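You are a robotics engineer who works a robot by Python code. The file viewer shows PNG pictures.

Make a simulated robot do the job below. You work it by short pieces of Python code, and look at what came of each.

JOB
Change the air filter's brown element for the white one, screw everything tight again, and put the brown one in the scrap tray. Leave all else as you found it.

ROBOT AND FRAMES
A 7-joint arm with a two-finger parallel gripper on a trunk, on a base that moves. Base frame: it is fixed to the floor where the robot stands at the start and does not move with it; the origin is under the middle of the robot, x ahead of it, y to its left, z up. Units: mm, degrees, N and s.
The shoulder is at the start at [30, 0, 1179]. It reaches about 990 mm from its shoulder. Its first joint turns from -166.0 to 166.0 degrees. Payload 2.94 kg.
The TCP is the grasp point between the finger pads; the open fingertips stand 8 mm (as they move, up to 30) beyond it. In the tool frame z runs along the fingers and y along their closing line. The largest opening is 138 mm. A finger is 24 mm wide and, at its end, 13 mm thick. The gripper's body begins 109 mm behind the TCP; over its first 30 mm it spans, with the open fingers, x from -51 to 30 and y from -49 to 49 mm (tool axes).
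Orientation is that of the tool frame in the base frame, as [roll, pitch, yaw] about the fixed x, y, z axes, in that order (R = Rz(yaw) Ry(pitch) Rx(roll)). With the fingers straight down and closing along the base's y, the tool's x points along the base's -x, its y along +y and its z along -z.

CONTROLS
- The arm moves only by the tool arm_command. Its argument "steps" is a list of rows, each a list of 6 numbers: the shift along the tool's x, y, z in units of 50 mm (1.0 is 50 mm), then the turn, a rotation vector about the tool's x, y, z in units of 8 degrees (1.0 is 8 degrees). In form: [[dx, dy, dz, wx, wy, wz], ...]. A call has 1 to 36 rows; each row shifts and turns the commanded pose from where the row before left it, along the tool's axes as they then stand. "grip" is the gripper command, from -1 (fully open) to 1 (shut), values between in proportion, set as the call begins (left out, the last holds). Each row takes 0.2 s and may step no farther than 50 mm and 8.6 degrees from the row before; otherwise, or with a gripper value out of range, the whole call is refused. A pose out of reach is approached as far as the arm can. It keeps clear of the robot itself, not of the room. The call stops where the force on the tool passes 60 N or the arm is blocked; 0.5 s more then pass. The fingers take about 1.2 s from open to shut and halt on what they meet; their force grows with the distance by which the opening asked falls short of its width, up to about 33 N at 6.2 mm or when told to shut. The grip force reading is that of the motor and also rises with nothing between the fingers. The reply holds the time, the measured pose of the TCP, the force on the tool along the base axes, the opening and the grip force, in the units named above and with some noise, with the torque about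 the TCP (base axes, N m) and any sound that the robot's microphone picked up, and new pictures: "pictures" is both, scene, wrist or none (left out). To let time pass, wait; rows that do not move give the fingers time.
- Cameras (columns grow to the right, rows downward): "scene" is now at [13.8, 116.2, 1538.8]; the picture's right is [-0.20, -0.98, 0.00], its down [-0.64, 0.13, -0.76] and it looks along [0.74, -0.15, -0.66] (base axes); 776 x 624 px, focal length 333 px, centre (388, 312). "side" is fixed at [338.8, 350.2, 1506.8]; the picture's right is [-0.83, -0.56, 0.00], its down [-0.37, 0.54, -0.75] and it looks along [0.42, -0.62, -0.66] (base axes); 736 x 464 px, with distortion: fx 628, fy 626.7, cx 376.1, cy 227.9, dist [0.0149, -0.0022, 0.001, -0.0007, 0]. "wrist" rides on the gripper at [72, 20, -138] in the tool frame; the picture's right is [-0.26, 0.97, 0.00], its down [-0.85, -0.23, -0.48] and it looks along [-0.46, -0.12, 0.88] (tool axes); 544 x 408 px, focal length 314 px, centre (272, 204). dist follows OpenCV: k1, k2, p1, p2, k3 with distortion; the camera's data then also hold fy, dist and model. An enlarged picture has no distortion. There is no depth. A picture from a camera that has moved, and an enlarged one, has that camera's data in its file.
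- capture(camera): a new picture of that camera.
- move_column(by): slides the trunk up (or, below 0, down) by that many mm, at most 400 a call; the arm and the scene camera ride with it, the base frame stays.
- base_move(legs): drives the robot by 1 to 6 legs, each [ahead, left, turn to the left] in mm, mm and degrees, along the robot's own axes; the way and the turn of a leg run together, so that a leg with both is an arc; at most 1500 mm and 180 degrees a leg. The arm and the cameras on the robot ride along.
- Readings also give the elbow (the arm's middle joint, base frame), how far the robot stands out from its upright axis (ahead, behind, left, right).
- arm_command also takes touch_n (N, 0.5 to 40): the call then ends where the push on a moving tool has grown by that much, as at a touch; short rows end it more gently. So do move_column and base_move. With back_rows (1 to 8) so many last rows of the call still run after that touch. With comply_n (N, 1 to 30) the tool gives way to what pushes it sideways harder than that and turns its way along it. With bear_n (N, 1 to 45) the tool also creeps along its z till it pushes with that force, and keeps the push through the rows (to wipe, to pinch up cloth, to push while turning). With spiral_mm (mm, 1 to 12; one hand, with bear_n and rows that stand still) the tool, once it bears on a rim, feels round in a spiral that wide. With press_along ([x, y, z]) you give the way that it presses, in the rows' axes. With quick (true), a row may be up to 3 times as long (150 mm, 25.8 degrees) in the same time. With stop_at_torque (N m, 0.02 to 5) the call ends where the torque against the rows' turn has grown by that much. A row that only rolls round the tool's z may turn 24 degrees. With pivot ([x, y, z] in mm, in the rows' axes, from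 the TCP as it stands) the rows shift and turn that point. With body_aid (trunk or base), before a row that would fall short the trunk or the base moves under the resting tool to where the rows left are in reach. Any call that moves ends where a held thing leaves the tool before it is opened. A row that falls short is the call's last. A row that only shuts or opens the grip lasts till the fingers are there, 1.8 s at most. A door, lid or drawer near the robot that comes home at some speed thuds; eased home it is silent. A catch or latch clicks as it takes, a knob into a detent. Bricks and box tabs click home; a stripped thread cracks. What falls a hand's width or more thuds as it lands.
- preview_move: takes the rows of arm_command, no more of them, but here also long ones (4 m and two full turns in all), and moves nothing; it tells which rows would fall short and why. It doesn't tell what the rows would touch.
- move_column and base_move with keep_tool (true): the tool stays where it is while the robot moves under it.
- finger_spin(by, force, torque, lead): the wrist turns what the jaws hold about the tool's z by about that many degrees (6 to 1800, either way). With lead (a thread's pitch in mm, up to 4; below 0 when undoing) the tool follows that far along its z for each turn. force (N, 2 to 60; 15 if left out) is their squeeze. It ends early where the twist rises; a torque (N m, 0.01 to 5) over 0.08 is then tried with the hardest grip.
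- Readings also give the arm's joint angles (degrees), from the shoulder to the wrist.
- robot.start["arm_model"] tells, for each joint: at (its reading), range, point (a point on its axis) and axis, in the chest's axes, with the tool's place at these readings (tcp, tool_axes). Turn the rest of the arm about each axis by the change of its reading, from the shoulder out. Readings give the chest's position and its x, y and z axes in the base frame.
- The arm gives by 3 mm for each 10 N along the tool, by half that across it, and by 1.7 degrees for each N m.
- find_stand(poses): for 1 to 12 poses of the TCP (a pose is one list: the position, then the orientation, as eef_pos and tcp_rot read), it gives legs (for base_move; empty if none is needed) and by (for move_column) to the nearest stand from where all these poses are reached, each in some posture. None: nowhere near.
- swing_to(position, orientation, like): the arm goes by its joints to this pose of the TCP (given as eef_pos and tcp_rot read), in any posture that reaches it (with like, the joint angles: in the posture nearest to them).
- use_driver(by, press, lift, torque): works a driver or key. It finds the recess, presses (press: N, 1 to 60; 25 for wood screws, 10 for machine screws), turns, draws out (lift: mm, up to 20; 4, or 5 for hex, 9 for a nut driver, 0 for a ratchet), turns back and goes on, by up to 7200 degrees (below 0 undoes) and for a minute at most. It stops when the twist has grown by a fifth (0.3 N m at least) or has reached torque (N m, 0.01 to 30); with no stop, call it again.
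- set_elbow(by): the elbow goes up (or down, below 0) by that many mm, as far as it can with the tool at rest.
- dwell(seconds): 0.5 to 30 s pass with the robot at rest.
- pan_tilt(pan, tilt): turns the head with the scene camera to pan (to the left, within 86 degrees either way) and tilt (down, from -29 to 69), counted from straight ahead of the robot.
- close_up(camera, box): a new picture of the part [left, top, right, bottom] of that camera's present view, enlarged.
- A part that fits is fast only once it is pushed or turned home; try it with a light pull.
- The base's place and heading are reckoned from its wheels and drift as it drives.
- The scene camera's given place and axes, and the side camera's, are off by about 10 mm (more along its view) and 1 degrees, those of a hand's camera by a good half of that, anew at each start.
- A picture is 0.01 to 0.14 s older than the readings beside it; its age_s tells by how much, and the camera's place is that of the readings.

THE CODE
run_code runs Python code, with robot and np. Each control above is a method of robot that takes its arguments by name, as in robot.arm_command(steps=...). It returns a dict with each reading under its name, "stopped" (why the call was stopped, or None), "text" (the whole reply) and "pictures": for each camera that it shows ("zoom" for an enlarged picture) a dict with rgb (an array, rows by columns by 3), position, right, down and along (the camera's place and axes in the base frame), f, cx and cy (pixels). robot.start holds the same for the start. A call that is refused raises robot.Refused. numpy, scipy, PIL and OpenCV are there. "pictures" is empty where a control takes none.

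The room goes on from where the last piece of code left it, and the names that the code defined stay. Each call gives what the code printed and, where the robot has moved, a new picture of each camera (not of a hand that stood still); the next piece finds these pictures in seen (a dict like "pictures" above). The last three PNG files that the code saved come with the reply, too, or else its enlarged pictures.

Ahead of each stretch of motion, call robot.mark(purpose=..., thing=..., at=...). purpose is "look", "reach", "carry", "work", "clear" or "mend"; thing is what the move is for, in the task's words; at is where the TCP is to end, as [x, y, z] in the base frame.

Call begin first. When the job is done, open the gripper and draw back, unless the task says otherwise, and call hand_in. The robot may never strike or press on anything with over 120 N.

Request:
begin()

```text
The code runs in /workdir/runs/start0.
time: 0.0
eef_pos: [424.3, -82.3, 1103.7]
tcp_rot: [-179.9, 0.0, -180.0]
contact_force: [-0.6, 0.4, -0.4]
wrist_torque: [0.0, 0.0, 0.03]
gripper_width: 138.0
grasp_force: 0.1
joint angles: [19.0, 8.5, 8.0, 113.0, -1.4, 58.5, -10.4]
elbow: [112.3, -23.8, 1532.2]
trunk travel left (down, up): [-399.0, 55.0]
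robot x, y, heading: [1.4, -3.0, -0.3]
stands out: [476.0, 283.0, 283.0, 283.0]
chest position: [0.2, -0.6, 1178.5]
chest axes: [[1.0, 0.0, 0.0], [0.0, 1.0, 0.0], [0.0, 0.0, 1.0]]
head pan, tilt: [-11.3, 41.0]
at 0 s; pictures: scene, wrist, side
```

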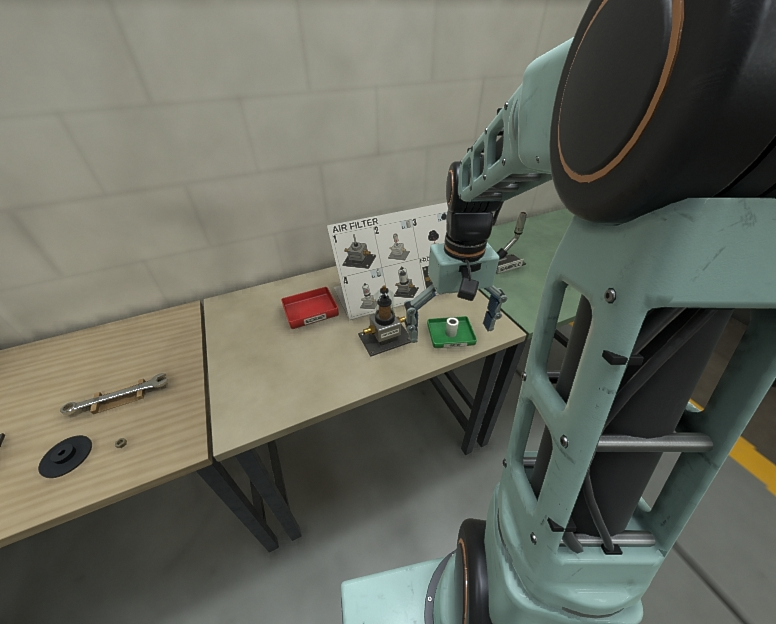

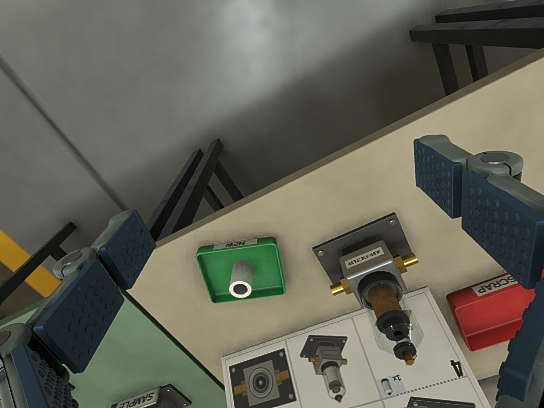

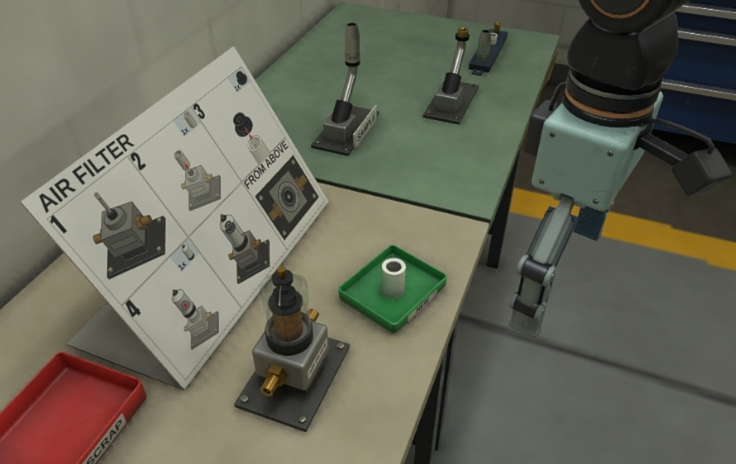

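```python
from PIL import Image
print(robot.start.keys())
print(robot.start['arm_model'])
def save(p,name):
    Image.fromarray(p['rgb']).save(name)
r=robot.close_up(camera='side',box=[10,40,340,400]); save(r['pictures']['zoom'],'a.png'); print(r['text'])
r=robot.close_up(camera='side',box=[220,250,380,440]); save(r['pictures']['zoom'],'b.png'); zs=r['pictures']['zoom']
r=robot.close_up(camera='scene',box=[320,195,470,365]); save(r['pictures']['zoom'],'c.png')
print({k:v for k,v in zs.items() if k!='rgb'}, zs['rgb'].shape)
```

```text
dict_keys(['stopped', 'text', 'time', 'eef_pos', 'tcp_rot', 'contact_force', 'wrist_torque', 'gripper_width', 'grasp_force', 'joint angles', 'elbow', 'trunk travel left (down, up)', 'robot x, y, heading', 'stands out', 'chest position', 'chest axes', 'head pan, tilt', 'pictures', 'arm_model'])
{'at': [19.02, 8.52, 8.02, 113.03, -1.4, 58.54, -10.36], 'range': [[-164.0, 164.0], [-84.0, 118.0], [-147.0, 147.0], [2.0, 147.0], [-164.0, 164.0], [-115.0, 115.0], [-172.0, 172.0]], 'point': [[30.0, 0.0, -140.0], [30.0, 0.0, 0.0], [45.1, -5.2, 106.8], [113.6, -23.8, 351.0], [225.0, -45.0, 321.7], [424.7, -81.5, 197.5], [424.7, -81.5, 127.5]], 'axis': [[0.0, 0.0, -1.0], [0.3259, 0.9454, 0.0], [0.1401, -0.0483, 0.989], [0.1923, 0.9811, 0.0207], [0.8391, -0.1535, -0.5219], [0.1798, 0.9837, -0.0002], [0.0, -0.0002, -1.0]], 'slides': [False, False, False, False, False, False, False], 'tcp': [424.7, -81.6, -74.5], 'tool_axes': [[-1.0, 0.0, 0.0], [0.0, 1.0, -0.0002], [0.0, -0.0002, -1.0]]}
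1.28 times; it has an f, cx and cy of its own
{'position': array([ 338.8,  350.2, 1506.8]), 'right': array([-0.8255, -0.5644,  0.    ]), 'down': array([-0.372 ,  0.544 , -0.7521]), 'along': array([ 0.4245, -0.6209, -0.659 ]), 'f': 1523.7, 'cx': 552.1, 'cy': -53.5, 'age_s': 0.076} (461, 736, 3)
at 0 s; pictures: a.png, b.png, c.png
```

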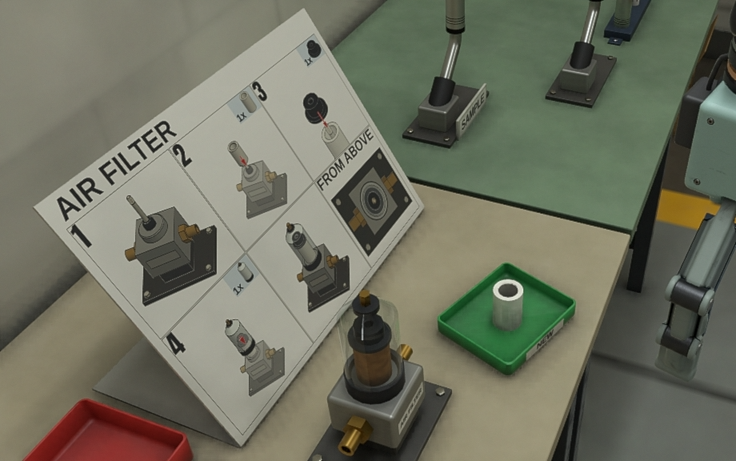

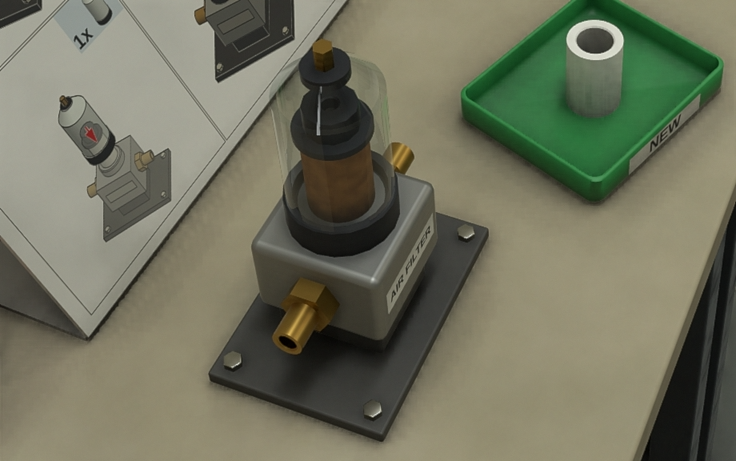

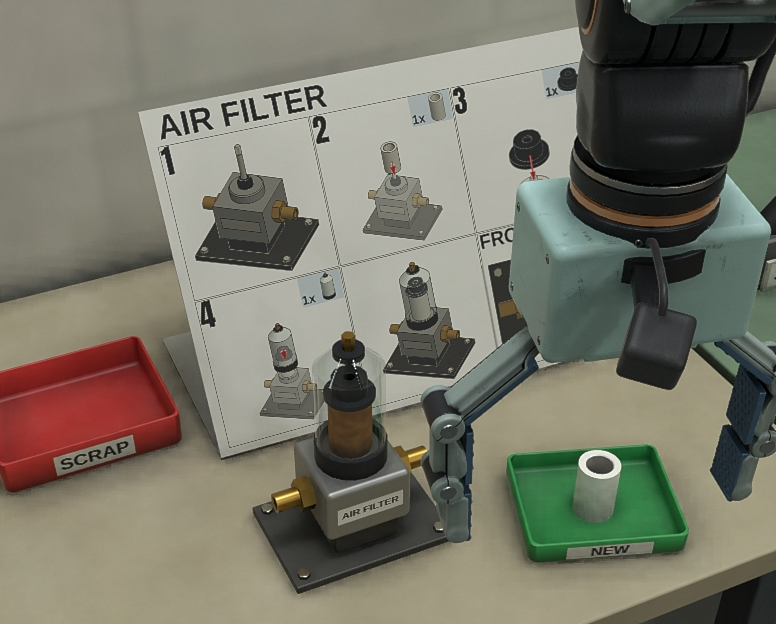

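```python
Z={}
def zoom(cam,box,name):
    r=robot.close_up(camera=cam,box=box); p=r['pictures']['zoom']; save(p,name+'.png'); Z[name]=p
    print(name,{k:v for k,v in p.items() if k!='rgb'}, p['rgb'].shape)
    return p
zoom('side',[225,255,345,375],'s1')
zoom('scene',[350,280,420,350],'c1')
zoom('wrist',[320,220,440,380],'w1')
```

```text
s1 {'position': array([ 338.8,  350.2, 1506.8]), 'right': array([-0.8255, -0.5644,  0.    ]), 'down': array([-0.372 ,  0.544 , -0.7521]), 'along': array([ 0.4245, -0.6209, -0.659 ]), 'f': 2409.6, 'cx': 716.9, 'cy': -103.9, 'age_s': 0.076} (461, 736, 3)
c1 {'position': array([  13.8,  116.2, 1538.8]), 'right': array([-0.1961, -0.9806,  0.    ]), 'down': array([-0.643 ,  0.1286, -0.755 ]), 'along': array([ 0.7403, -0.1481, -0.6558]), 'f': 2965.5, 'cx': 414.7, 'cy': 285.3, 'age_s': 0.096} (624, 776, 3)
w1 {'position': array([ 352. ,  -60.8, 1244.7]), 'right': array([ 0.2622,  0.965 , -0.0012]), 'down': array([ 0.849 , -0.2301,  0.4756]), 'along': array([ 0.4586, -0.1258, -0.8797]), 'f': 801.4, 'cx': -3.4, 'cy': -40.8, 'age_s': 0.089} (408, 544, 3)
at 0 s; pictures: s1.png, c1.png, w1.png
```

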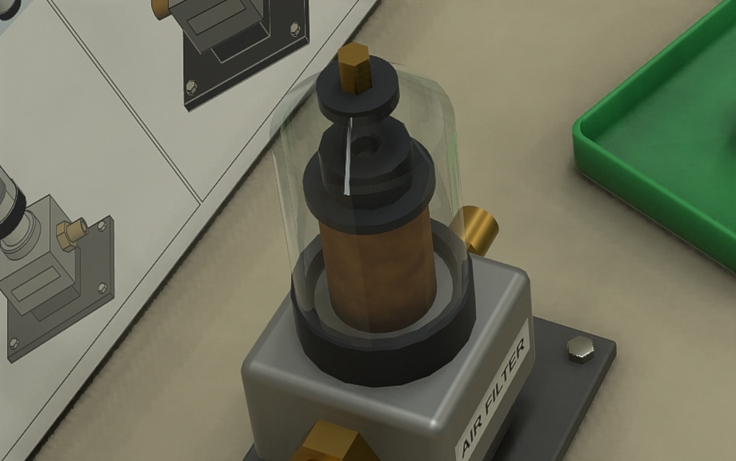

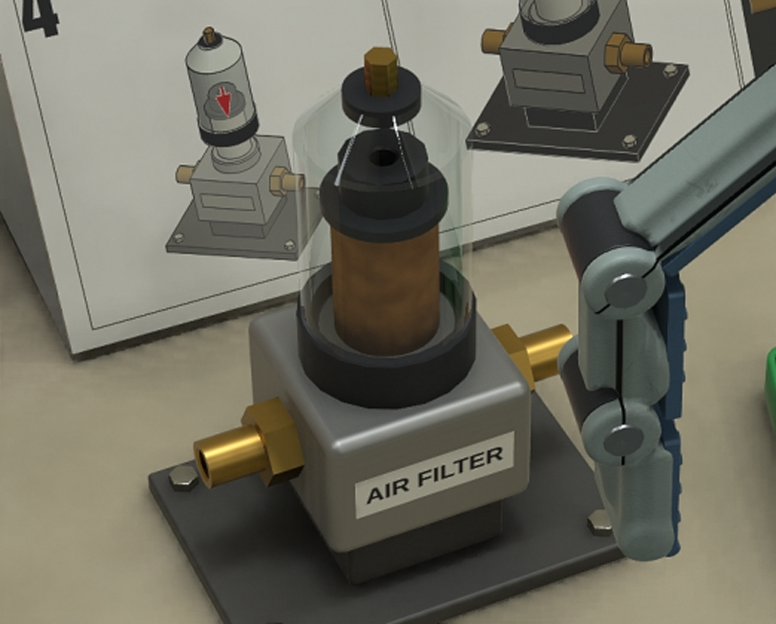

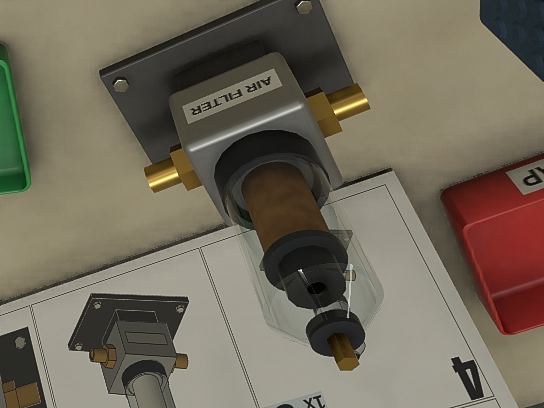

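```python
zoom('side',[190,60,310,180],'s2')
zoom('scene',[340,215,450,310],'c2')
zoom('side',[160,200,290,360],'s3')
```

```text
s2 {'position': array([ 338.8,  350.2, 1506.8]), 'right': array([-0.8255, -0.5644,  0.    ]), 'down': array([-0.372 ,  0.544 , -0.7521]), 'along': array([ 0.4245, -0.6209, -0.659 ]), 'f': 2407.9, 'cx': 850.5, 'cy': 644.5, 'age_s': 0.076} (461, 736, 3)
c2 {'position': array([  13.8,  116.2, 1538.8]), 'right': array([-0.1961, -0.9806,  0.    ]), 'down': array([-0.643 ,  0.1286, -0.755 ]), 'along': array([ 0.7403, -0.1481, -0.6558]), 'f': 2185.1, 'cx': 342.0, 'cy': 637.1, 'age_s': 0.096} (624, 776, 3)
s3 {'position': array([ 338.8,  350.2, 1506.8]), 'right': array([-0.8255, -0.5644,  0.    ]), 'down': array([-0.372 ,  0.544 , -0.7521]), 'along': array([ 0.4245, -0.6209, -0.659 ]), 'f': 1807.2, 'cx': 801.7, 'cy': 80.5, 'age_s': 0.076} (461, 736, 3)
at 0 s; pictures: s2.png, c2.png, s3.png
```

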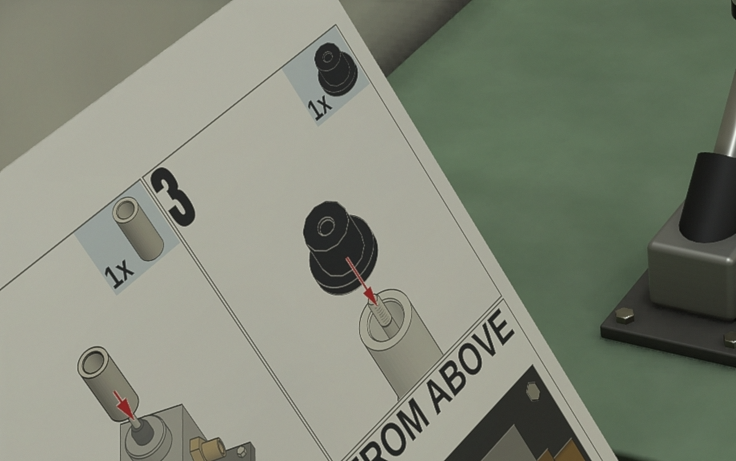

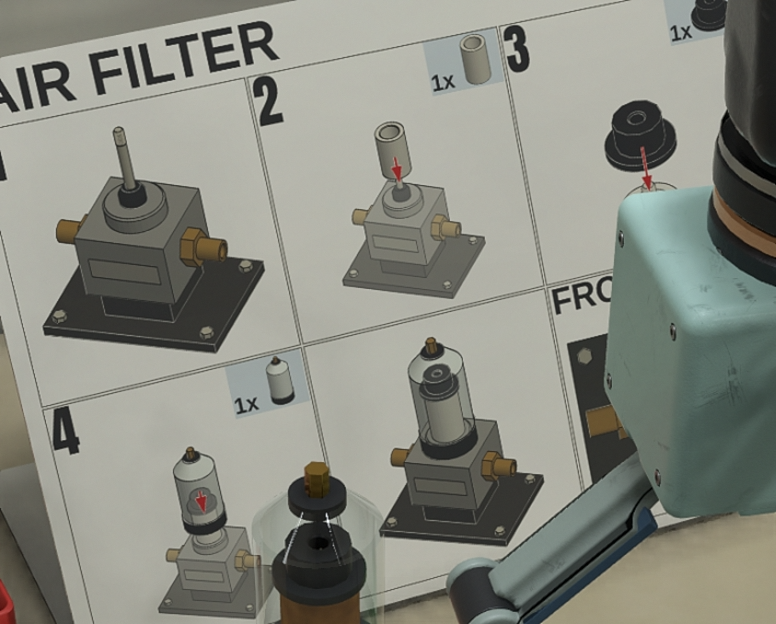

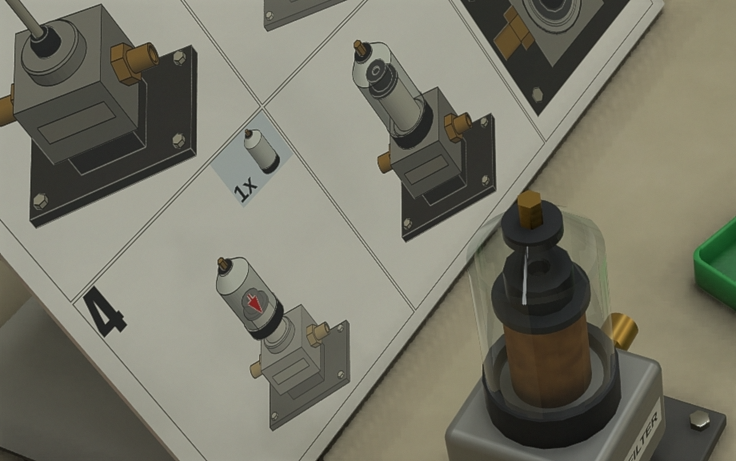

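```python
def ray(p,u,v):
    d=np.array(p['along'])+np.array(p['right'])*(u-p['cx'])/p['f']+np.array(p['down'])*(v-p['cy'])/p.get('fy',p['f'])
    return np.array(p['position'],float), d/np.linalg.norm(d)
def proj(p,X):
    d=np.array(X,float)-p['position']; z=d@p['along']
    return np.array([p['cx']+p['f']*(d@p['right'])/z, p['cy']+p.get('fy',p['f'])*(d@p['down'])/z])
def tri(obs):
    A=np.zeros((3,3));b=np.zeros(3);rs=[]
    for p,u,v in obs:
        o,d=ray(p,u,v); M=np.eye(3)-np.outer(d,d); A+=M; b+=M@o; rs.append((o,d))
    X=np.linalg.solve(A,b)
    return X,[round(float(np.linalg.norm(np.cross(X-o,d))),1) for o,d in rs]
def onz(p,u,v,z):
    o,d=ray(p,u,v); return o+d*(z-o[2])/d[2]
np.set_printoptions(precision=2,suppress=True)
print('tip',tri([(Z['s1'],354.5,50),(Z['c1'],380.5,54),(Z['w1'],347,365)]))
print('bolt -y-x',tri([(Z['s1'],580,346),(Z['c1'],600,520),(Z['w1'],121,85)]))
zoom('side',[220,230,460,440],'s4')
zoom('scene',[350,275,490,365],'c4')
zoom('wrist',[180,195,440,390],'w4')
```

```text
tip (array([ 702.67,   -2.28, 1019.26]), [5.6, 9.1, 4.7])
bolt -y-x (array([683.32, -71.77, 825.5 ]), [5.7, 10.4, 4.9])
s4 {'position': array([ 338.8,  350.2, 1506.8]), 'right': array([-0.83, -0.56,  0.  ]), 'down': array([-0.37,  0.54, -0.75]), 'along': array([ 0.42, -0.62, -0.66]), 'f': 1378.6, 'cx': 446.9, 'cy': -4.7, 'age_s': 0.076} (461, 736, 3)
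c4 {'position': array([  13.8,  116.2, 1538.8]), 'right': array([-0.2 , -0.98,  0.  ]), 'down': array([-0.64,  0.13, -0.76]), 'along': array([ 0.74, -0.15, -0.66]), 'f': 1843.9, 'cx': 210.6, 'cy': 267.7, 'age_s': 0.096} (624, 776, 3)
w4 {'position': array([ 352. ,  -60.8, 1244.7]), 'right': array([ 0.26,  0.96, -0.  ]), 'down': array([ 0.85, -0.23,  0.48]), 'along': array([ 0.46, -0.13, -0.88]), 'f': 657.6, 'cx': 192.5, 'cy': 18.8, 'age_s': 0.089} (408, 544, 3)
at 0 s; pictures: s4.png, c4.png, w4.png
```

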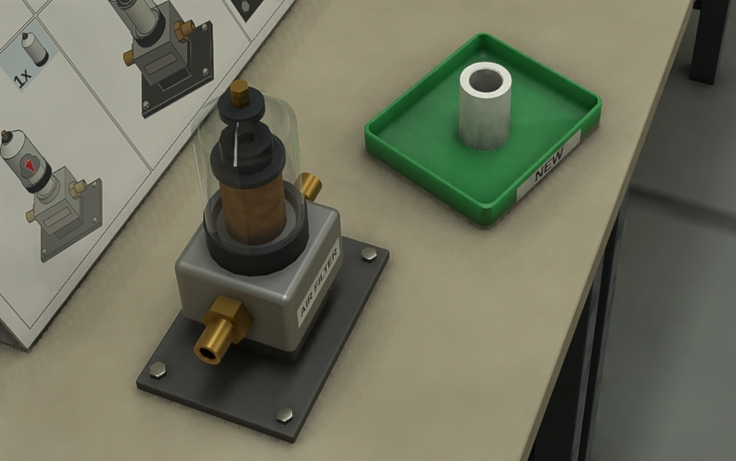

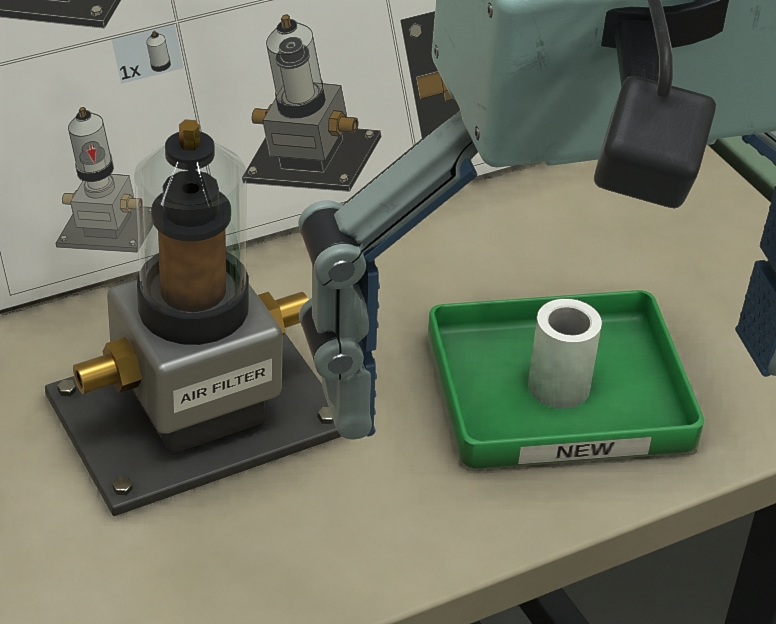

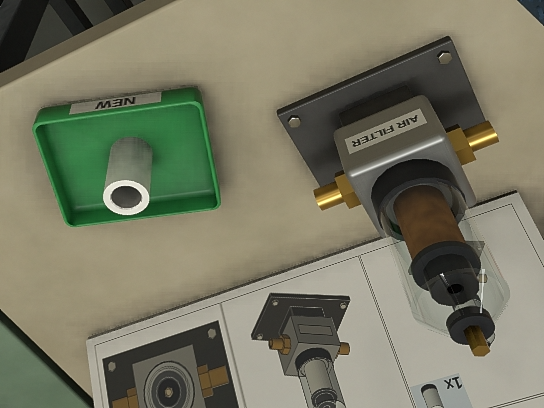

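```python
zoom('side',[480,90,740,350],'s5')
zoom('scene',[400,235,520,345],'c5')
zoom('side',[0,300,220,464],'s6')
```

```text
Traceback (most recent call last):
  File "code5", line 2, in <module>
    zoom('side',[480,90,740,350],'s5')
    ~~~~^^^^^^^^^^^^^^^^^^^^^^^^^^^^^^
  File "code2", line 4, in zoom
    r=robot.close_up(camera=cam,box=box); p=r['pictures']['zoom']; save(p,name+'.png'); Z[name]=p
Refused: 740 is not a number from 0 to 736
at 0 s; pictures: none, as the robot has not moved
```

```python
zoom('scene',[270,255,380,345],'c6')
zoom('wrist',[400,120,544,360],'w6')
zoom('wrist',[0,190,240,408],'w7')
```

```text
c6 {'position': array([  13.8,  116.2, 1538.8]), 'right': array([-0.2 , -0.98,  0.  ]), 'down': array([-0.64,  0.13, -0.76]), 'along': array([ 0.74, -0.15, -0.66]), 'f': 2306.5, 'cx': 824.8, 'cy': 395.2, 'age_s': 0.096} (624, 776, 3)
w6 {'position': array([ 352. ,  -60.8, 1244.7]), 'right': array([ 0.26,  0.96, -0.  ]), 'down': array([ 0.85, -0.23,  0.48]), 'along': array([ 0.46, -0.13, -0.88]), 'f': 534.3, 'cx': 81.6, 'cy': 142.8, 'age_s': 0.089} (408, 544, 3)
w7 {'position': array([ 352. ,  -60.8, 1244.7]), 'right': array([ 0.26,  0.96, -0.  ]), 'down': array([ 0.85, -0.23,  0.48]), 'along': array([ 0.46, -0.13, -0.88]), 'f': 588.2, 'cx': 509.1, 'cy': 26.2, 'age_s': 0.089} (408, 544, 3)
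at 0 s; pictures: c6.png, w6.png, w7.png
```

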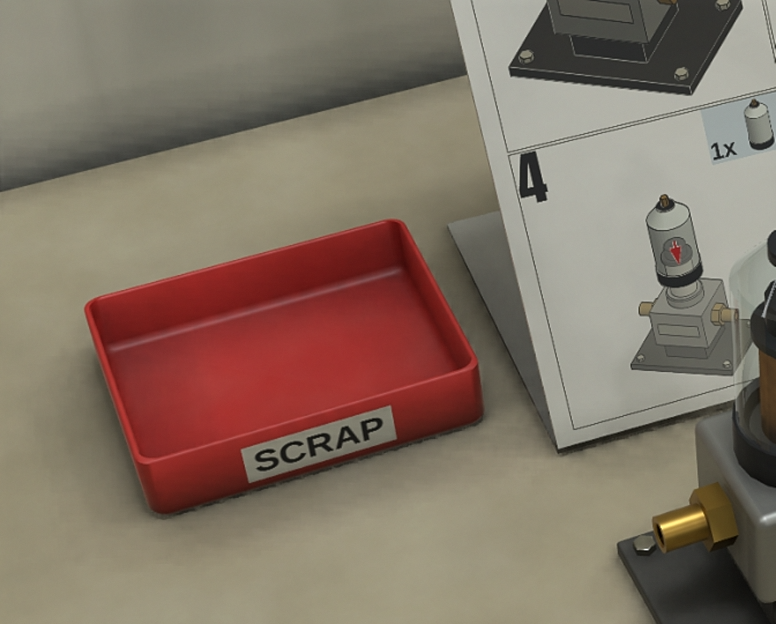

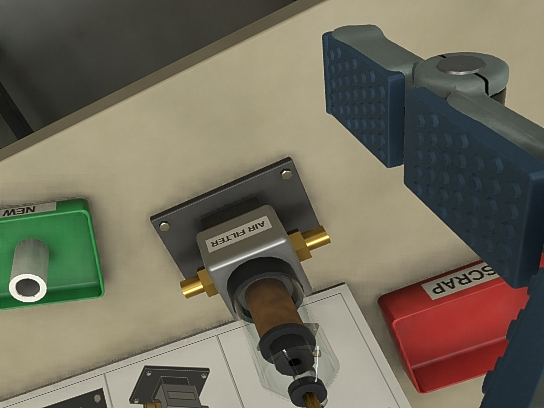

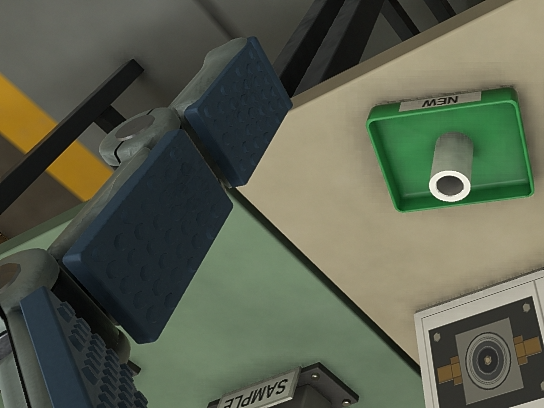

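```python
zoom('side',[480,90,736,350],'s5')
zoom('scene',[400,235,520,345],'c5')
zoom('side',[0,300,220,464],'s6')
```

```text
s5 {'position': array([ 338.8,  350.2, 1506.8]), 'right': array([-0.83, -0.56,  0.  ]), 'down': array([-0.37,  0.54, -0.75]), 'along': array([ 0.42, -0.62, -0.66]), 'f': 1111.6, 'cx': 63.8, 'cy': 244.5, 'age_s': 0.076} (461, 736, 3)
c5 {'position': array([  13.8,  116.2, 1538.8]), 'right': array([-0.2 , -0.98,  0.  ]), 'down': array([-0.64,  0.13, -0.76]), 'along': array([ 0.74, -0.15, -0.66]), 'f': 1887.1, 'cx': -20.4, 'cy': 436.8, 'age_s': 0.096} (624, 776, 3)
s6 {'position': array([ 338.8,  350.2, 1506.8]), 'right': array([-0.83, -0.56,  0.  ]), 'down': array([-0.37,  0.54, -0.75]), 'along': array([ 0.42, -0.62, -0.66]), 'f': 1765.4, 'cx': 1067.2, 'cy': -201.3, 'age_s': 0.076} (461, 736, 3)
at 0 s; pictures: s5.png, c5.png, s6.png
```

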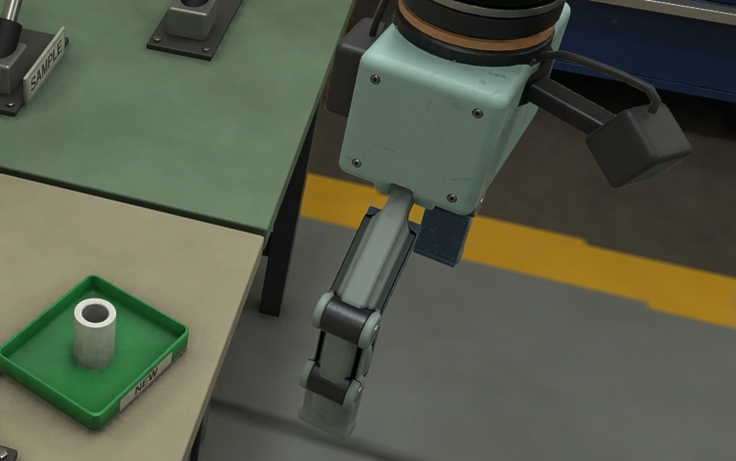

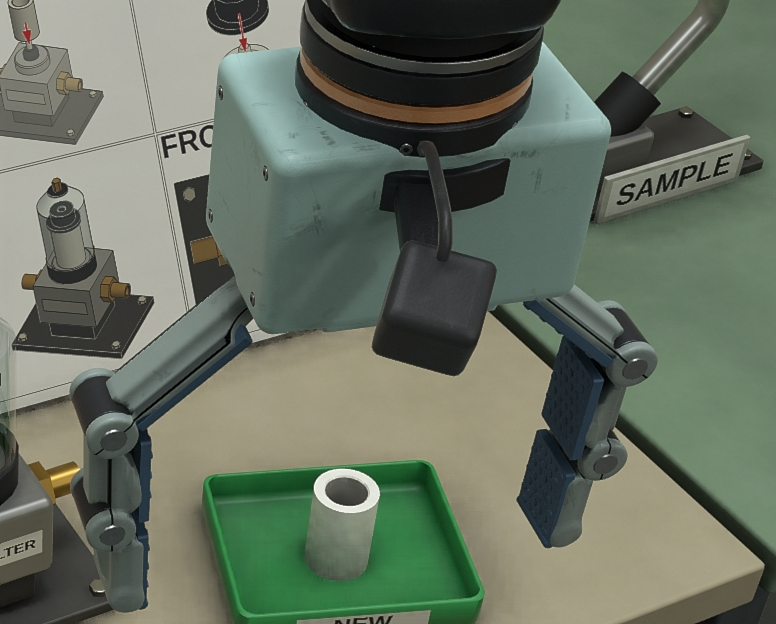

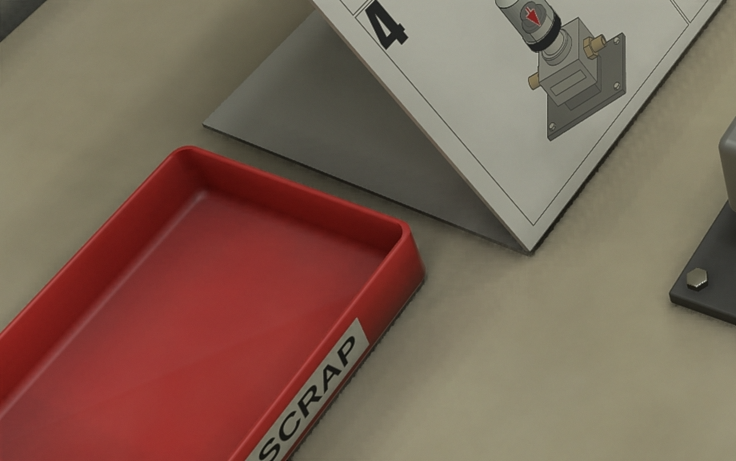

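```python
from scipy.spatial.transform import Rotation as Rot
from scipy.optimize import least_squares
def Rm(rpy): return Rot.from_euler('xyz',rpy,degrees=True).as_matrix()
S0=robot.start
T0=(np.array(S0['eef_pos']),Rm(S0['tcp_rot']))
for k in Z:
    Z[k]['cam']={'s':'side','c':'scene','w':'wrist'}[k[0]]
def corr(p,c):
    # c: 3 transl (camera axes), 3 rot(deg, camera axes)
    A=np.array([p['right'],p['down'],p['along']]).T
    U,_,Vt=np.linalg.svd(A);A=U@Vt
    B=A@Rot.from_rotvec(np.radians(c[3:])).as_matrix()
    q={k:v for k,v in p.items()}
    q['position']=p['position']+A@c[:3]; q['right'],q['down'],q['along']=B.T
    return q
PT={
'tip':[('s1',354.5,50),('c1',380.5,54),('w1',347,365)],
'bA':[('s4',369.5,253.5),('c4',326,414),('w4',294,121.5)],
'bB':[('s4',284.5,413.5),('c4',122,484.5),('w4',445,58)],
'bC':[('s4',158,369),('c4',66,384)],
'white':[('s4',485.5,79.5),('c4',569,320),('w4',126,197)],
'pB':[('s4',294,437),('c4',113,510),('w4',449,37)],
'pA':[('s4',390,250),('w4',277,112)],
'pC':[('s4',136,382),('c4',46,385)],
'cardin':[('s6',533,224),('c6',574,429),('w1',386,185)],
'cardfoot':[('s6',203,124),('c6',447,225)],
'tablec':[('s5',263,236),('c5',764,566)],
'scrapTR':[('s6',358,318),('c6',391,405),('w6',421,284)],
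'scrapBR':[('s6',369,343),('c6',397,438)],
'newTR':[('s4',580,130),('c4',651,437),('w4',71,113.5)],
'newTL':[('s4',516,189),('c4',519,446),('w4',161,102)],
}
del PT['scrapTR'][2]; PT['scrapBR'].append(('w6',421,284)); PT['scrapTR'].append(('w6',432,300))
GP=[('jd',1,1,'c5',113,534),('jd',1,1,'w6',461,64),('jd',1,-1,'c5',603,460),('jd',1,-1,'w7',133,126),
('jp',1,1,'c5',114,438),('jp',1,-1,'c5',635,365),('jp',1,1,'s5',376,327),
('su',-1,1,'s5',375,78.5),('su',1,1,'s5',477.5,113),('sl',-1,1,'s5',357,162.5),('sl',1,1,'s5',451.5,198.5),
('su',-1,1,'c5',220,93),('su',1,1,'c5',265,173),('sl',-1,1,'c5',209,216),('sl',1,1,'c5',252,299)]
G0={'jd':[14,80,-30],'jp':[14,80,-60],'su':[25,60,-160],'sl':[25,60,-115]}
TP={k:T0 for k in Z}
cams=['side','scene','wrist']
def BA(verbose=True):
    names=list(PT);gn=list(G0)
    x0=np.concatenate([np.zeros(18)]+[tri([(Z[n],u,v) for n,u,v in PT[k]])[0] for k in names]+[G0[k] for k in gn])
    def res(x,show=False):
        C={c:x[6*i:6*i+6] for i,c in enumerate(cams)}
        r=[]
        for c in cams:
            s=0.55 if c=='wrist' else 1
            r+=list(C[c]/(s*np.array([6,6,10,.6,.6,.6])))
        Q={}
        def q(n):
            if n not in Q: Q[n]=corr(Z[n],C[Z[n]['cam']])
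            return Q[n]
        for i,k in enumerate(names):
            X=x[18+3*i:21+3*i]; e=[proj(q(n),X)-[u,v] for n,u,v in PT[k]]
            r+=list(np.ravel(e)/1.2)
            if show: print(k,X,np.round(np.ravel(e),1))
        o=18+3*len(names)
        for g,sx,sy,n,u,v in GP:
            j=gn.index(g); L=x[o+3*j:o+3*j+3]*[sx,sy,1]
            e=proj(q(n),TP[n][0]+TP[n][1]@L)-[u,v]; r+=list(e/2.)
            if show: print(g,L,n,np.round(e,1))
        return np.array(r)
    s=least_squares(res,x0,loss='soft_l1',f_scale=2)
    if verbose: res(s.x,True)
    C={c:s.x[6*i:6*i+6] for i,c in enumerate(cams)}
    cov=np.linalg.inv(s.jac.T@s.jac)
    print(C); print('sd',np.sqrt(np.diag(cov))[:21])
    return C,{k:s.x[18+3*i:21+3*i] for i,k in enumerate(names)}
CAL,PX=BA()
```

```text
tip [ 694.87   -4.02 1024.36] [-0.   0.5  0.3 -0.7  0.1 -0.3]
bA [670.43 -70.82 839.82] [-0.2 -0.   0.6 -0.   0.6 -0.2]
bB [643.07  43.75 839.35] [-0.1 -0.2 -0.1 -0.2 -0.1 -0.6]
bC [718.98  62.45 840.98] [-0.  -0.8 -0.4  0.6]
white [ 672.29 -201.3   882.02] [-0.  -0.2 -0.  -0.   0.  -0.2]
pB [631.67  49.95 833.66] [0.1 0.9 0.9 0.  0.6 1.1]
pA [663.1  -82.5  835.42] [ 0.4  1.  -0.2  1.5]
pC [727.21  72.78 834.16] [-0.1 -0.9 -0.5  0.7]
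cardin [799.04  83.8  840.01] [ 0.3  0.4 -0.4 -0.7 -0.5 -0.2]
cardfoot [979.35 129.63 830.1 ] [ 0.   0.3  0.2 -0.3]
tablec [ 626.46 -425.66  827.26] [ 0.1  1.   0.2 -0.5]
scrapTR [814.25 163.91 854.86] [-0.3 -0.8 -0.   0.7  0.5 -0.5]
scrapBR [814.69 163.82 834.62] [ 0.2  0.3 -0.1  0.1 -0.2  1. ]
newTR [ 615.22 -229.94  845.2 ] [-0.2 -1.2 -1.1  0.6 -1.1 -0.4]
newTL [ 622.26 -161.22  845.95] [-0.3 -0.7  0.2  0.2  0.4 -0.7]
jd [ 13.13  81.03 -35.22] c5 [-0.1 -1.4]
jd [ 13.13  81.03 -35.22] w6 [-0.5 -0.7]
jd [ 13.13 -81.03 -35.22] c5 [0.9 1.5]
jd [ 13.13 -81.03 -35.22] w7 [0.2 1. ]
jp [ 13.17  82.22 -74.87] c5 [ 0.1 -1.4]
jp [ 13.17 -82.22 -74.87] c5 [-0.4 -0. ]
jp [ 13.17  82.22 -74.87] s5 [0.7 2.3]
su [ -20.62   46.95 -166.81] s5 [ 0.1 -0. ]
su [  20.62   46.95 -166.81] s5 [ 0.  -0.9]
sl [ -20.56   46.92 -125.47] s5 [-0.6  0. ]
sl [  20.56   46.92 -125.47] s5 [ 0.2 -1.2]
su [ -20.62   46.95 -166.81] c5 [-0.2  0.1]
su [  20.62   46.95 -166.81] c5 [-0.1  0.5]
sl [ -20.56   46.92 -125.47] c5 [0.4 0.3]
sl [  20.56   46.92 -125.47] c5 [-0.6  0.4]
{'side': array([ 3.4 , -1.32,  1.48,  0.46,  0.47, -0.32]), 'scene': array([ 0.5 , -0.88, -8.85, -0.25, -0.43,  0.19]), 'wrist': array([-2.07,  1.71,  6.42, -0.1 , -0.08,  0.04])}
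sd [3.35 3.21 6.72 0.24 0.34 0.2  2.69 3.35 7.47 0.25 0.22 0.15 0.91 2.18
 3.71 0.24 0.26 0.15 4.28 1.56 5.77]
at 0 s; pictures: none, as the robot has not moved
```

```python
import cv2
def cz(n): return corr(Z[n],CAL[Z[n]['cam']])
def hz(n,ax,u,v):
    # height on vertical axis closest to ray; also radial miss
    o,d=ray(cz(n),u,v); t=((np.array(ax[:2])-o[:2])@d[:2])/(d[:2]@d[:2]); X=o+t*d
    return round(X[2],1), round(float(np.cross(np.r_[d[:2]/np.linalg.norm(d[:2]),0],np.r_[X[:2]-ax[:2],0])[2]),1)
def circ(img,p,c,r,col=(255,0,0),R=np.eye(3),sc=1):
    a=np.linspace(0,2*np.pi,73)
    P=np.array([proj(p,np.array(c)+R@[r*np.cos(t),r*np.sin(t),0]) for t in a])
    cv2.polylines(img,[np.round(((P+.5)*sc-.5)*16).astype(np.int32)],False,col,1,cv2.LINE_AA,4)
def overlay(n,circs,out=None):
    img=Z[n]['rgb'].copy(); p=cz(n)
    cols=[(255,0,0),(0,255,0),(0,255,255),(255,255,0),(255,0,255)]
    for i,(c,r) in enumerate(circs): circ(img,p,c,r,cols[i%5])
    Image.fromarray(img).save(out or n+'o.png')
AX=PX['tip'][:2].copy(); print((PX['bA']+PX['bC'])/2)
for nm,n,u,v in [('ring L top','c1',297,310),('ring R top','c1',476,310),('ring R bot','c1',476,350),('shoulder L','c1',293,135),('shoulder R','c1',471,135),('cap L','c1',342,90),('capR','c1',421,90),('nut hole','c1',382,157),('nutL','c1',337,160),('nutR','c1',428,158),('flL','c1',320,192),('flR','c1',448,192),('elL','c1',333,300),('elR','c1',439,300),
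 ('nut hole','s1',366,147),('nut hole','w1',318,289)]:
    print(nm,hz(n,AX,u,v))
W=PX['white'][:2].copy()
for u,v in [(536,320),(602,320),(549,320),(591,320),(529,385),(591,388)]: print('white',hz('c4',W,u,v))
cs=[([*AX,912],26),([*AX,927],26),([*AX,995],24.5),([*AX,988],12.5),([*AX,974],18),([*AX,920],15)]
for n in ['c1','s1','w1']: overlay(n,cs)
```

```text
[694.7   -4.18 840.4 ]
ring L top (np.float64(925.4), 27.9)
ring R top (np.float64(924.1), -28.5)
ring R bot (np.float64(907.0), -28.6)
shoulder L (np.float64(995.3), 26.7)
shoulder R (np.float64(994.1), -26.5)
cap L (np.float64(1011.3), 11.7)
capR (np.float64(1010.7), -11.7)
nut hole (np.float64(985.5), 0.2)
nutL (np.float64(984.9), 13.8)
nutR (np.float64(985.0), -13.6)
flL (np.float64(972.7), 19.3)
flR (np.float64(971.8), -19.7)
elL (np.float64(928.7), 16.5)
elR (np.float64(927.9), -16.8)
nut hole (np.float64(984.5), 0.1)
nut hole (np.float64(986.7), 0.9)
white (np.float64(878.6), 16.9)
white (np.float64(886.1), -16.8)
white (np.float64(879.9), 10.2)
white (np.float64(884.7), -11.2)
white (np.float64(830.3), 15.5)
white (np.float64(836.1), -17.4)
at 0 s; pictures: c1o.png, s1o.png, w1o.png
```

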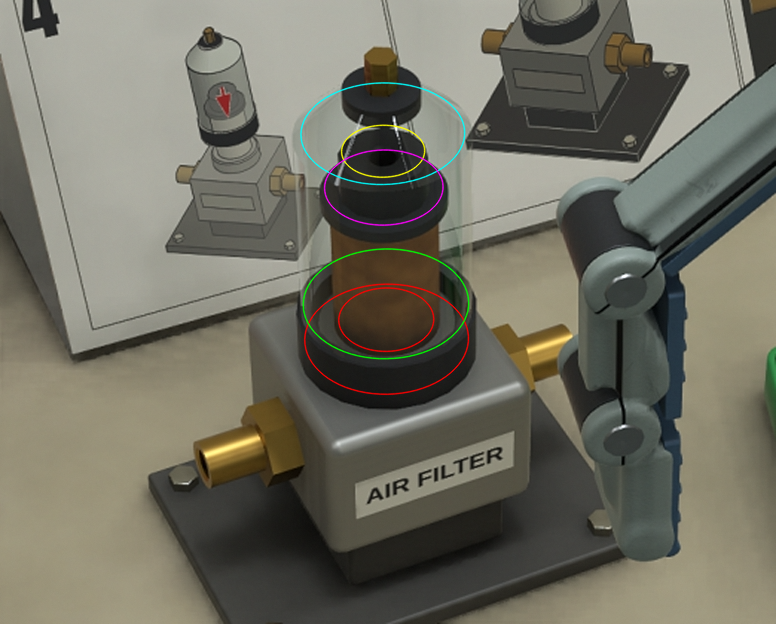

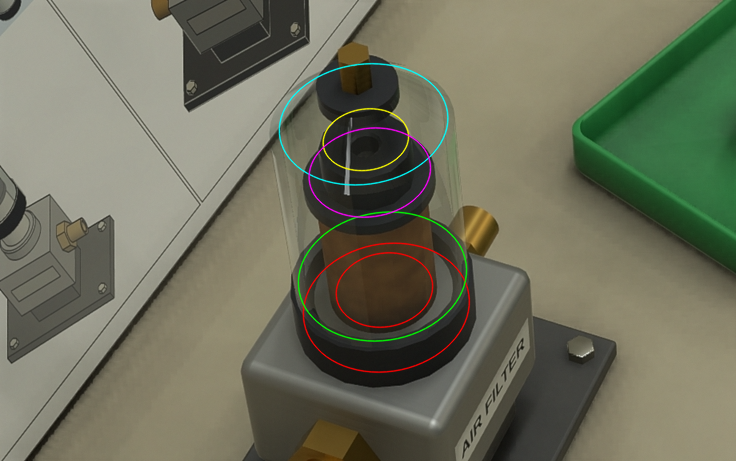

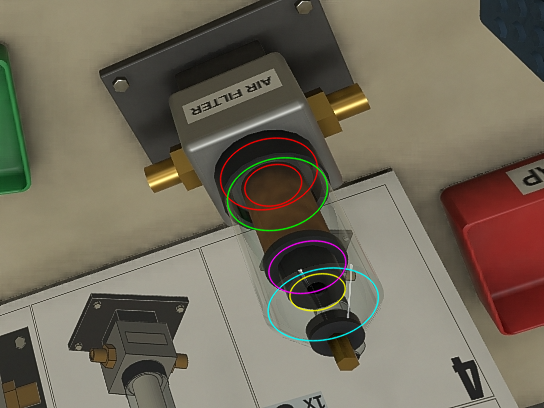

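```python
Z['c0']=dict(S0['pictures']['scene'],cam='scene')
TZ=829
for nm,u,v in [('edge',527,336),('edge',400,384),('edge',215,458),('back',204,299),('edge2',0,540)]: print(nm,onz(cz('c0'),u,v,TZ))
print('legs',[onz(cz('c0'),u,v,0) for u,v in [(467,453),(484,445),(295,538),(272,549)]])
sc=[onz(cz('c6'),u,v,860) for u,v in [(85,301),(402,218),(482,367),(140,464)]]; print(sc,np.mean(sc,0))
print('scrap corner',tri([(cz('c6'),477,367),(cz('s6'),408,226)]),tri([(cz('c6'),400,221),(cz('s6'),186,147)]))
print('card top',tri([(cz('c2'),-5,85),(corr(S0['pictures']['side'],CAL['side']),22,203)]))
poses=[[695,-4,978,180,0,180],[695,-4,1085,180,0,180],[672,-201,885,180,0,180],[870,215,900,180,0,180],[660,150,865,180,0,180]]
print(robot.find_stand(poses=poses)['text'])
```

```text
edge [ 619.49 -423.57  829.  ]
edge [523.76 -11.07 829.  ]
edge [411.79 428.2  829.  ]
back [1004.69  571.85  829.  ]
edge2 [327.94 789.62 829.  ]
legs [array([ 669.6 , -383.21,    0.  ]), array([ 690.91, -478.09,    0.  ]), array([476.42, 413.43,   0.  ]), array([456.45, 500.97,   0.  ])]
[array([913.2, 302.1, 860. ]), array([948.81, 150.65, 860.  ]), array([826.84, 121.19, 860.  ]), array([791.46, 273.4 , 860.  ])] [870.08 211.83 860.  ]
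scrap corner (array([830.17, 123.09, 858.23]), [0.6, 0.6]) (array([945.46, 151.76, 860.7 ]), [0.1, 0.1])
card top (array([1005.43,   98.62, 1043.08]), [1.7, 1.7])
legs: [[300.0, 75.0, 0.0]]
by: 0.0
at 0 s; pictures: scene, wrist, side
```

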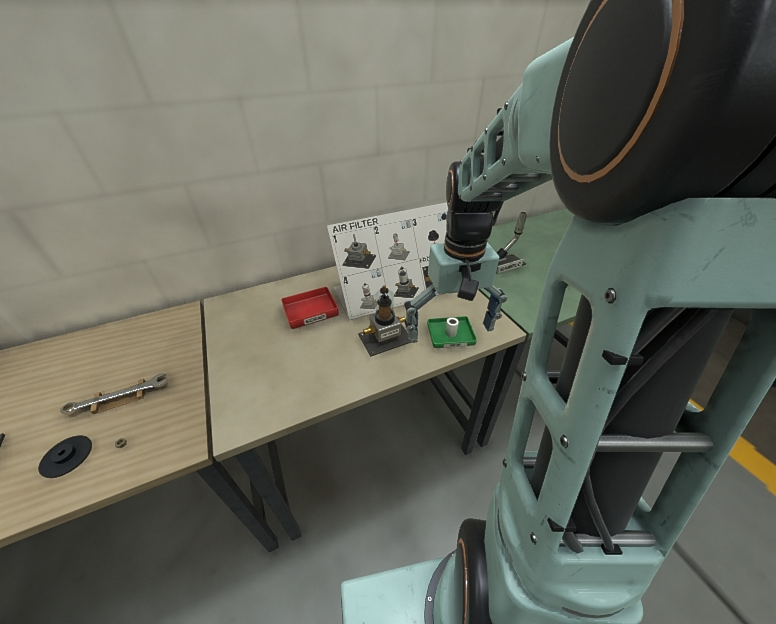

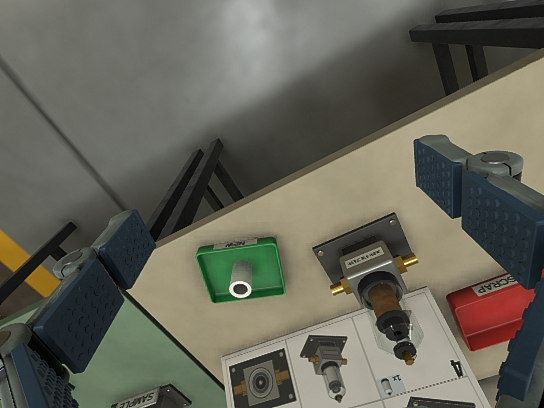

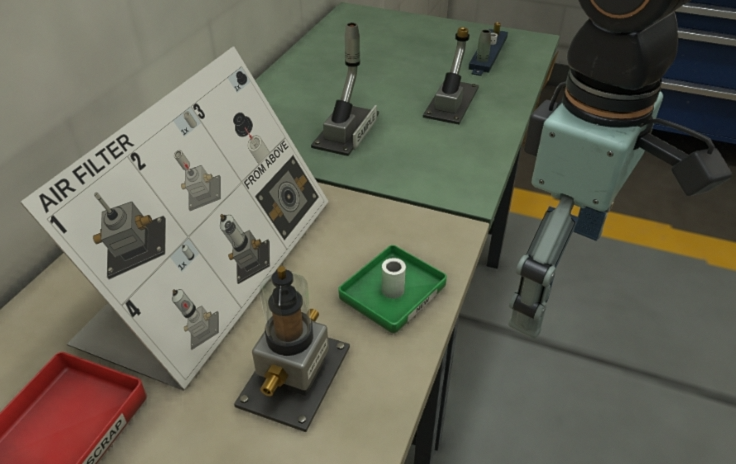

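```python
robot.mark(purpose='reach',thing='air filter bowl',at=[644,-62,1104])
r=robot.base_move(legs=[[220,20,0]]); print(r['text']); L=r
```

```text
time: 2.0
eef_pos: [650.3, -62.9, 1103.2]
tcp_rot: [-179.9, 0.0, 179.9]
contact_force: [-0.1, 0.8, 0.5]
wrist_torque: [-0.01, 0.0, 0.02]
gripper_width: 138.0
grasp_force: 0.1
joint angles: [19.0, 8.5, 8.0, 113.0, -1.4, 58.5, -10.4]
elbow: [341.7, -5.7, 1529.4]
trunk travel left (down, up): [-399.0, 55.0]
robot x, y, heading: [229.5, 17.1, -0.1]
stands out: [476.0, 283.0, 283.0, 283.0]
chest position: [225.7, 18.9, 1179.1]
chest axes: [[1.0, -0.0022, -0.0002], [0.0022, 1.0, 0.0], [0.0002, 0.0, 1.0]]
head pan, tilt: [-11.3, 41.0]
at 2 s; pictures: scene, wrist, side
```

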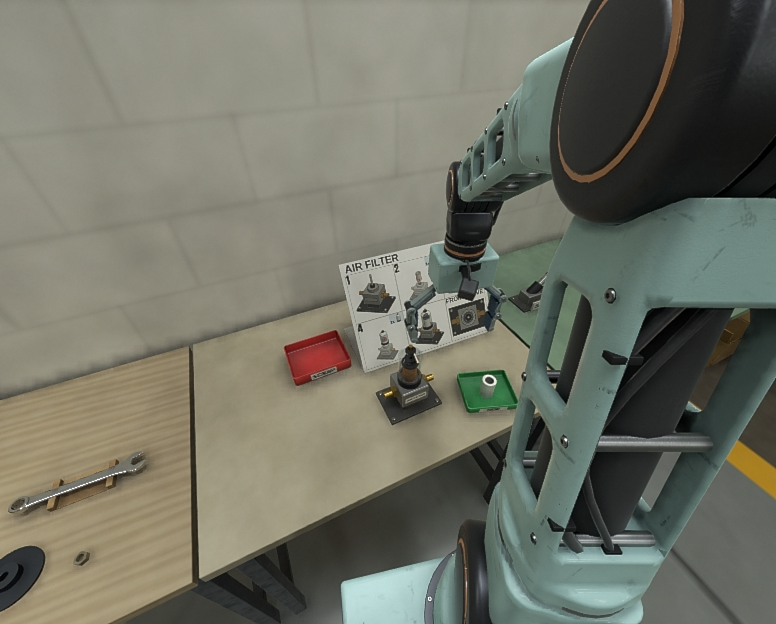

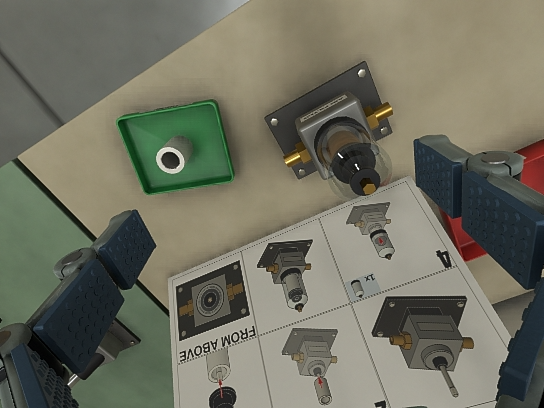

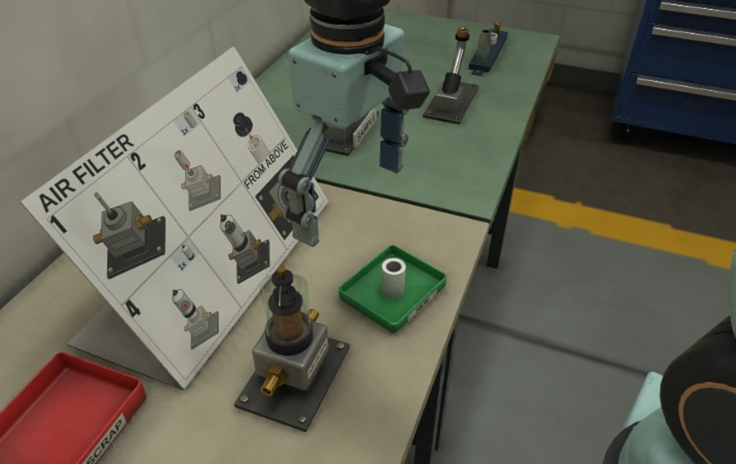

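```python
def zoom(cam,box,name):
    r=robot.close_up(camera=cam,box=[int(round(b)) for b in box]); p=r['pictures']['zoom']; save(p,name+'.png'); p['cam']=cam; p['stand']=1; Z[name]=p
    TP[name]=(np.array(L['eef_pos']),Rm(L['tcp_rot']))
    print(name,p['position'],p['f'])
    return p
zoom('wrist',[250,55,420,205],'w10')
zoom('scene',[365,335,525,430],'c10')
zoom('side',[260,40,440,255],'s10')
```

```text
w10 [ 578.1  -42.4 1243.5] 854.9
c10 [ 239.8  135.6 1538.8] 1613.4
s10 [ 338.8  350.2 1506.8] 1343.8
at 2 s; pictures: w10.png, c10.png, s10.png
```

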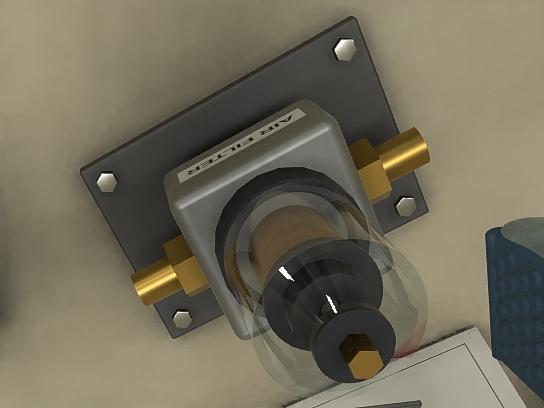

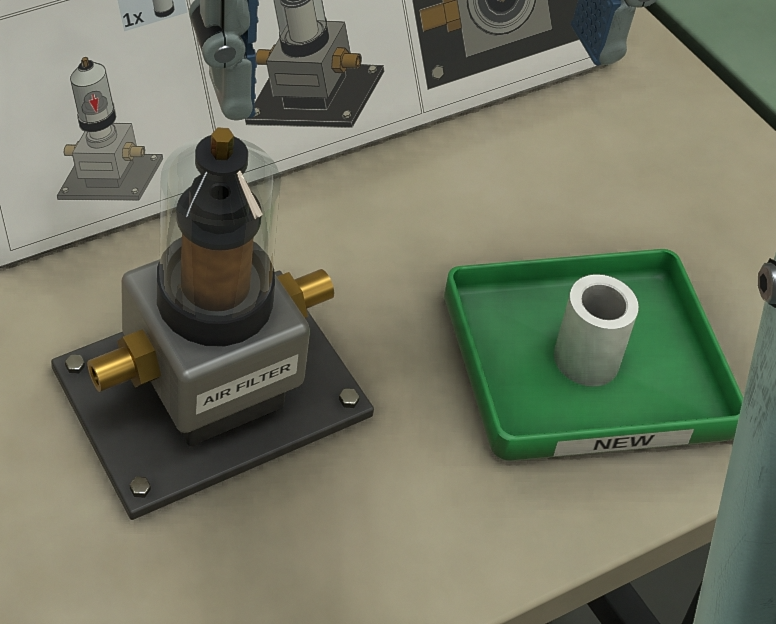

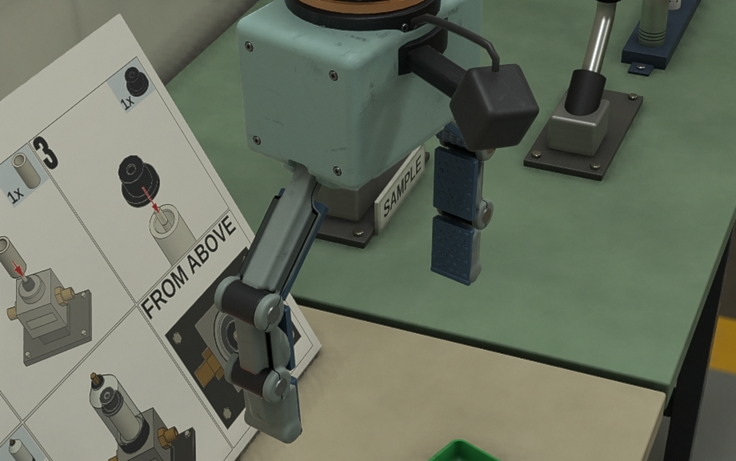

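```python
zoom('wrist',[105,90,245,200],'w11')
zoom('scene',[275,300,415,410],'c11')
zoom('scene',[370,340,450,425],'c12')
```

```text
w11 [ 578.1  -42.4 1243.5] 1165.7
c11 [ 239.8  135.6 1538.8] 1843.9
c12 [ 239.8  135.6 1538.8] 2442.2
at 2 s; pictures: w11.png, c11.png, c12.png
```

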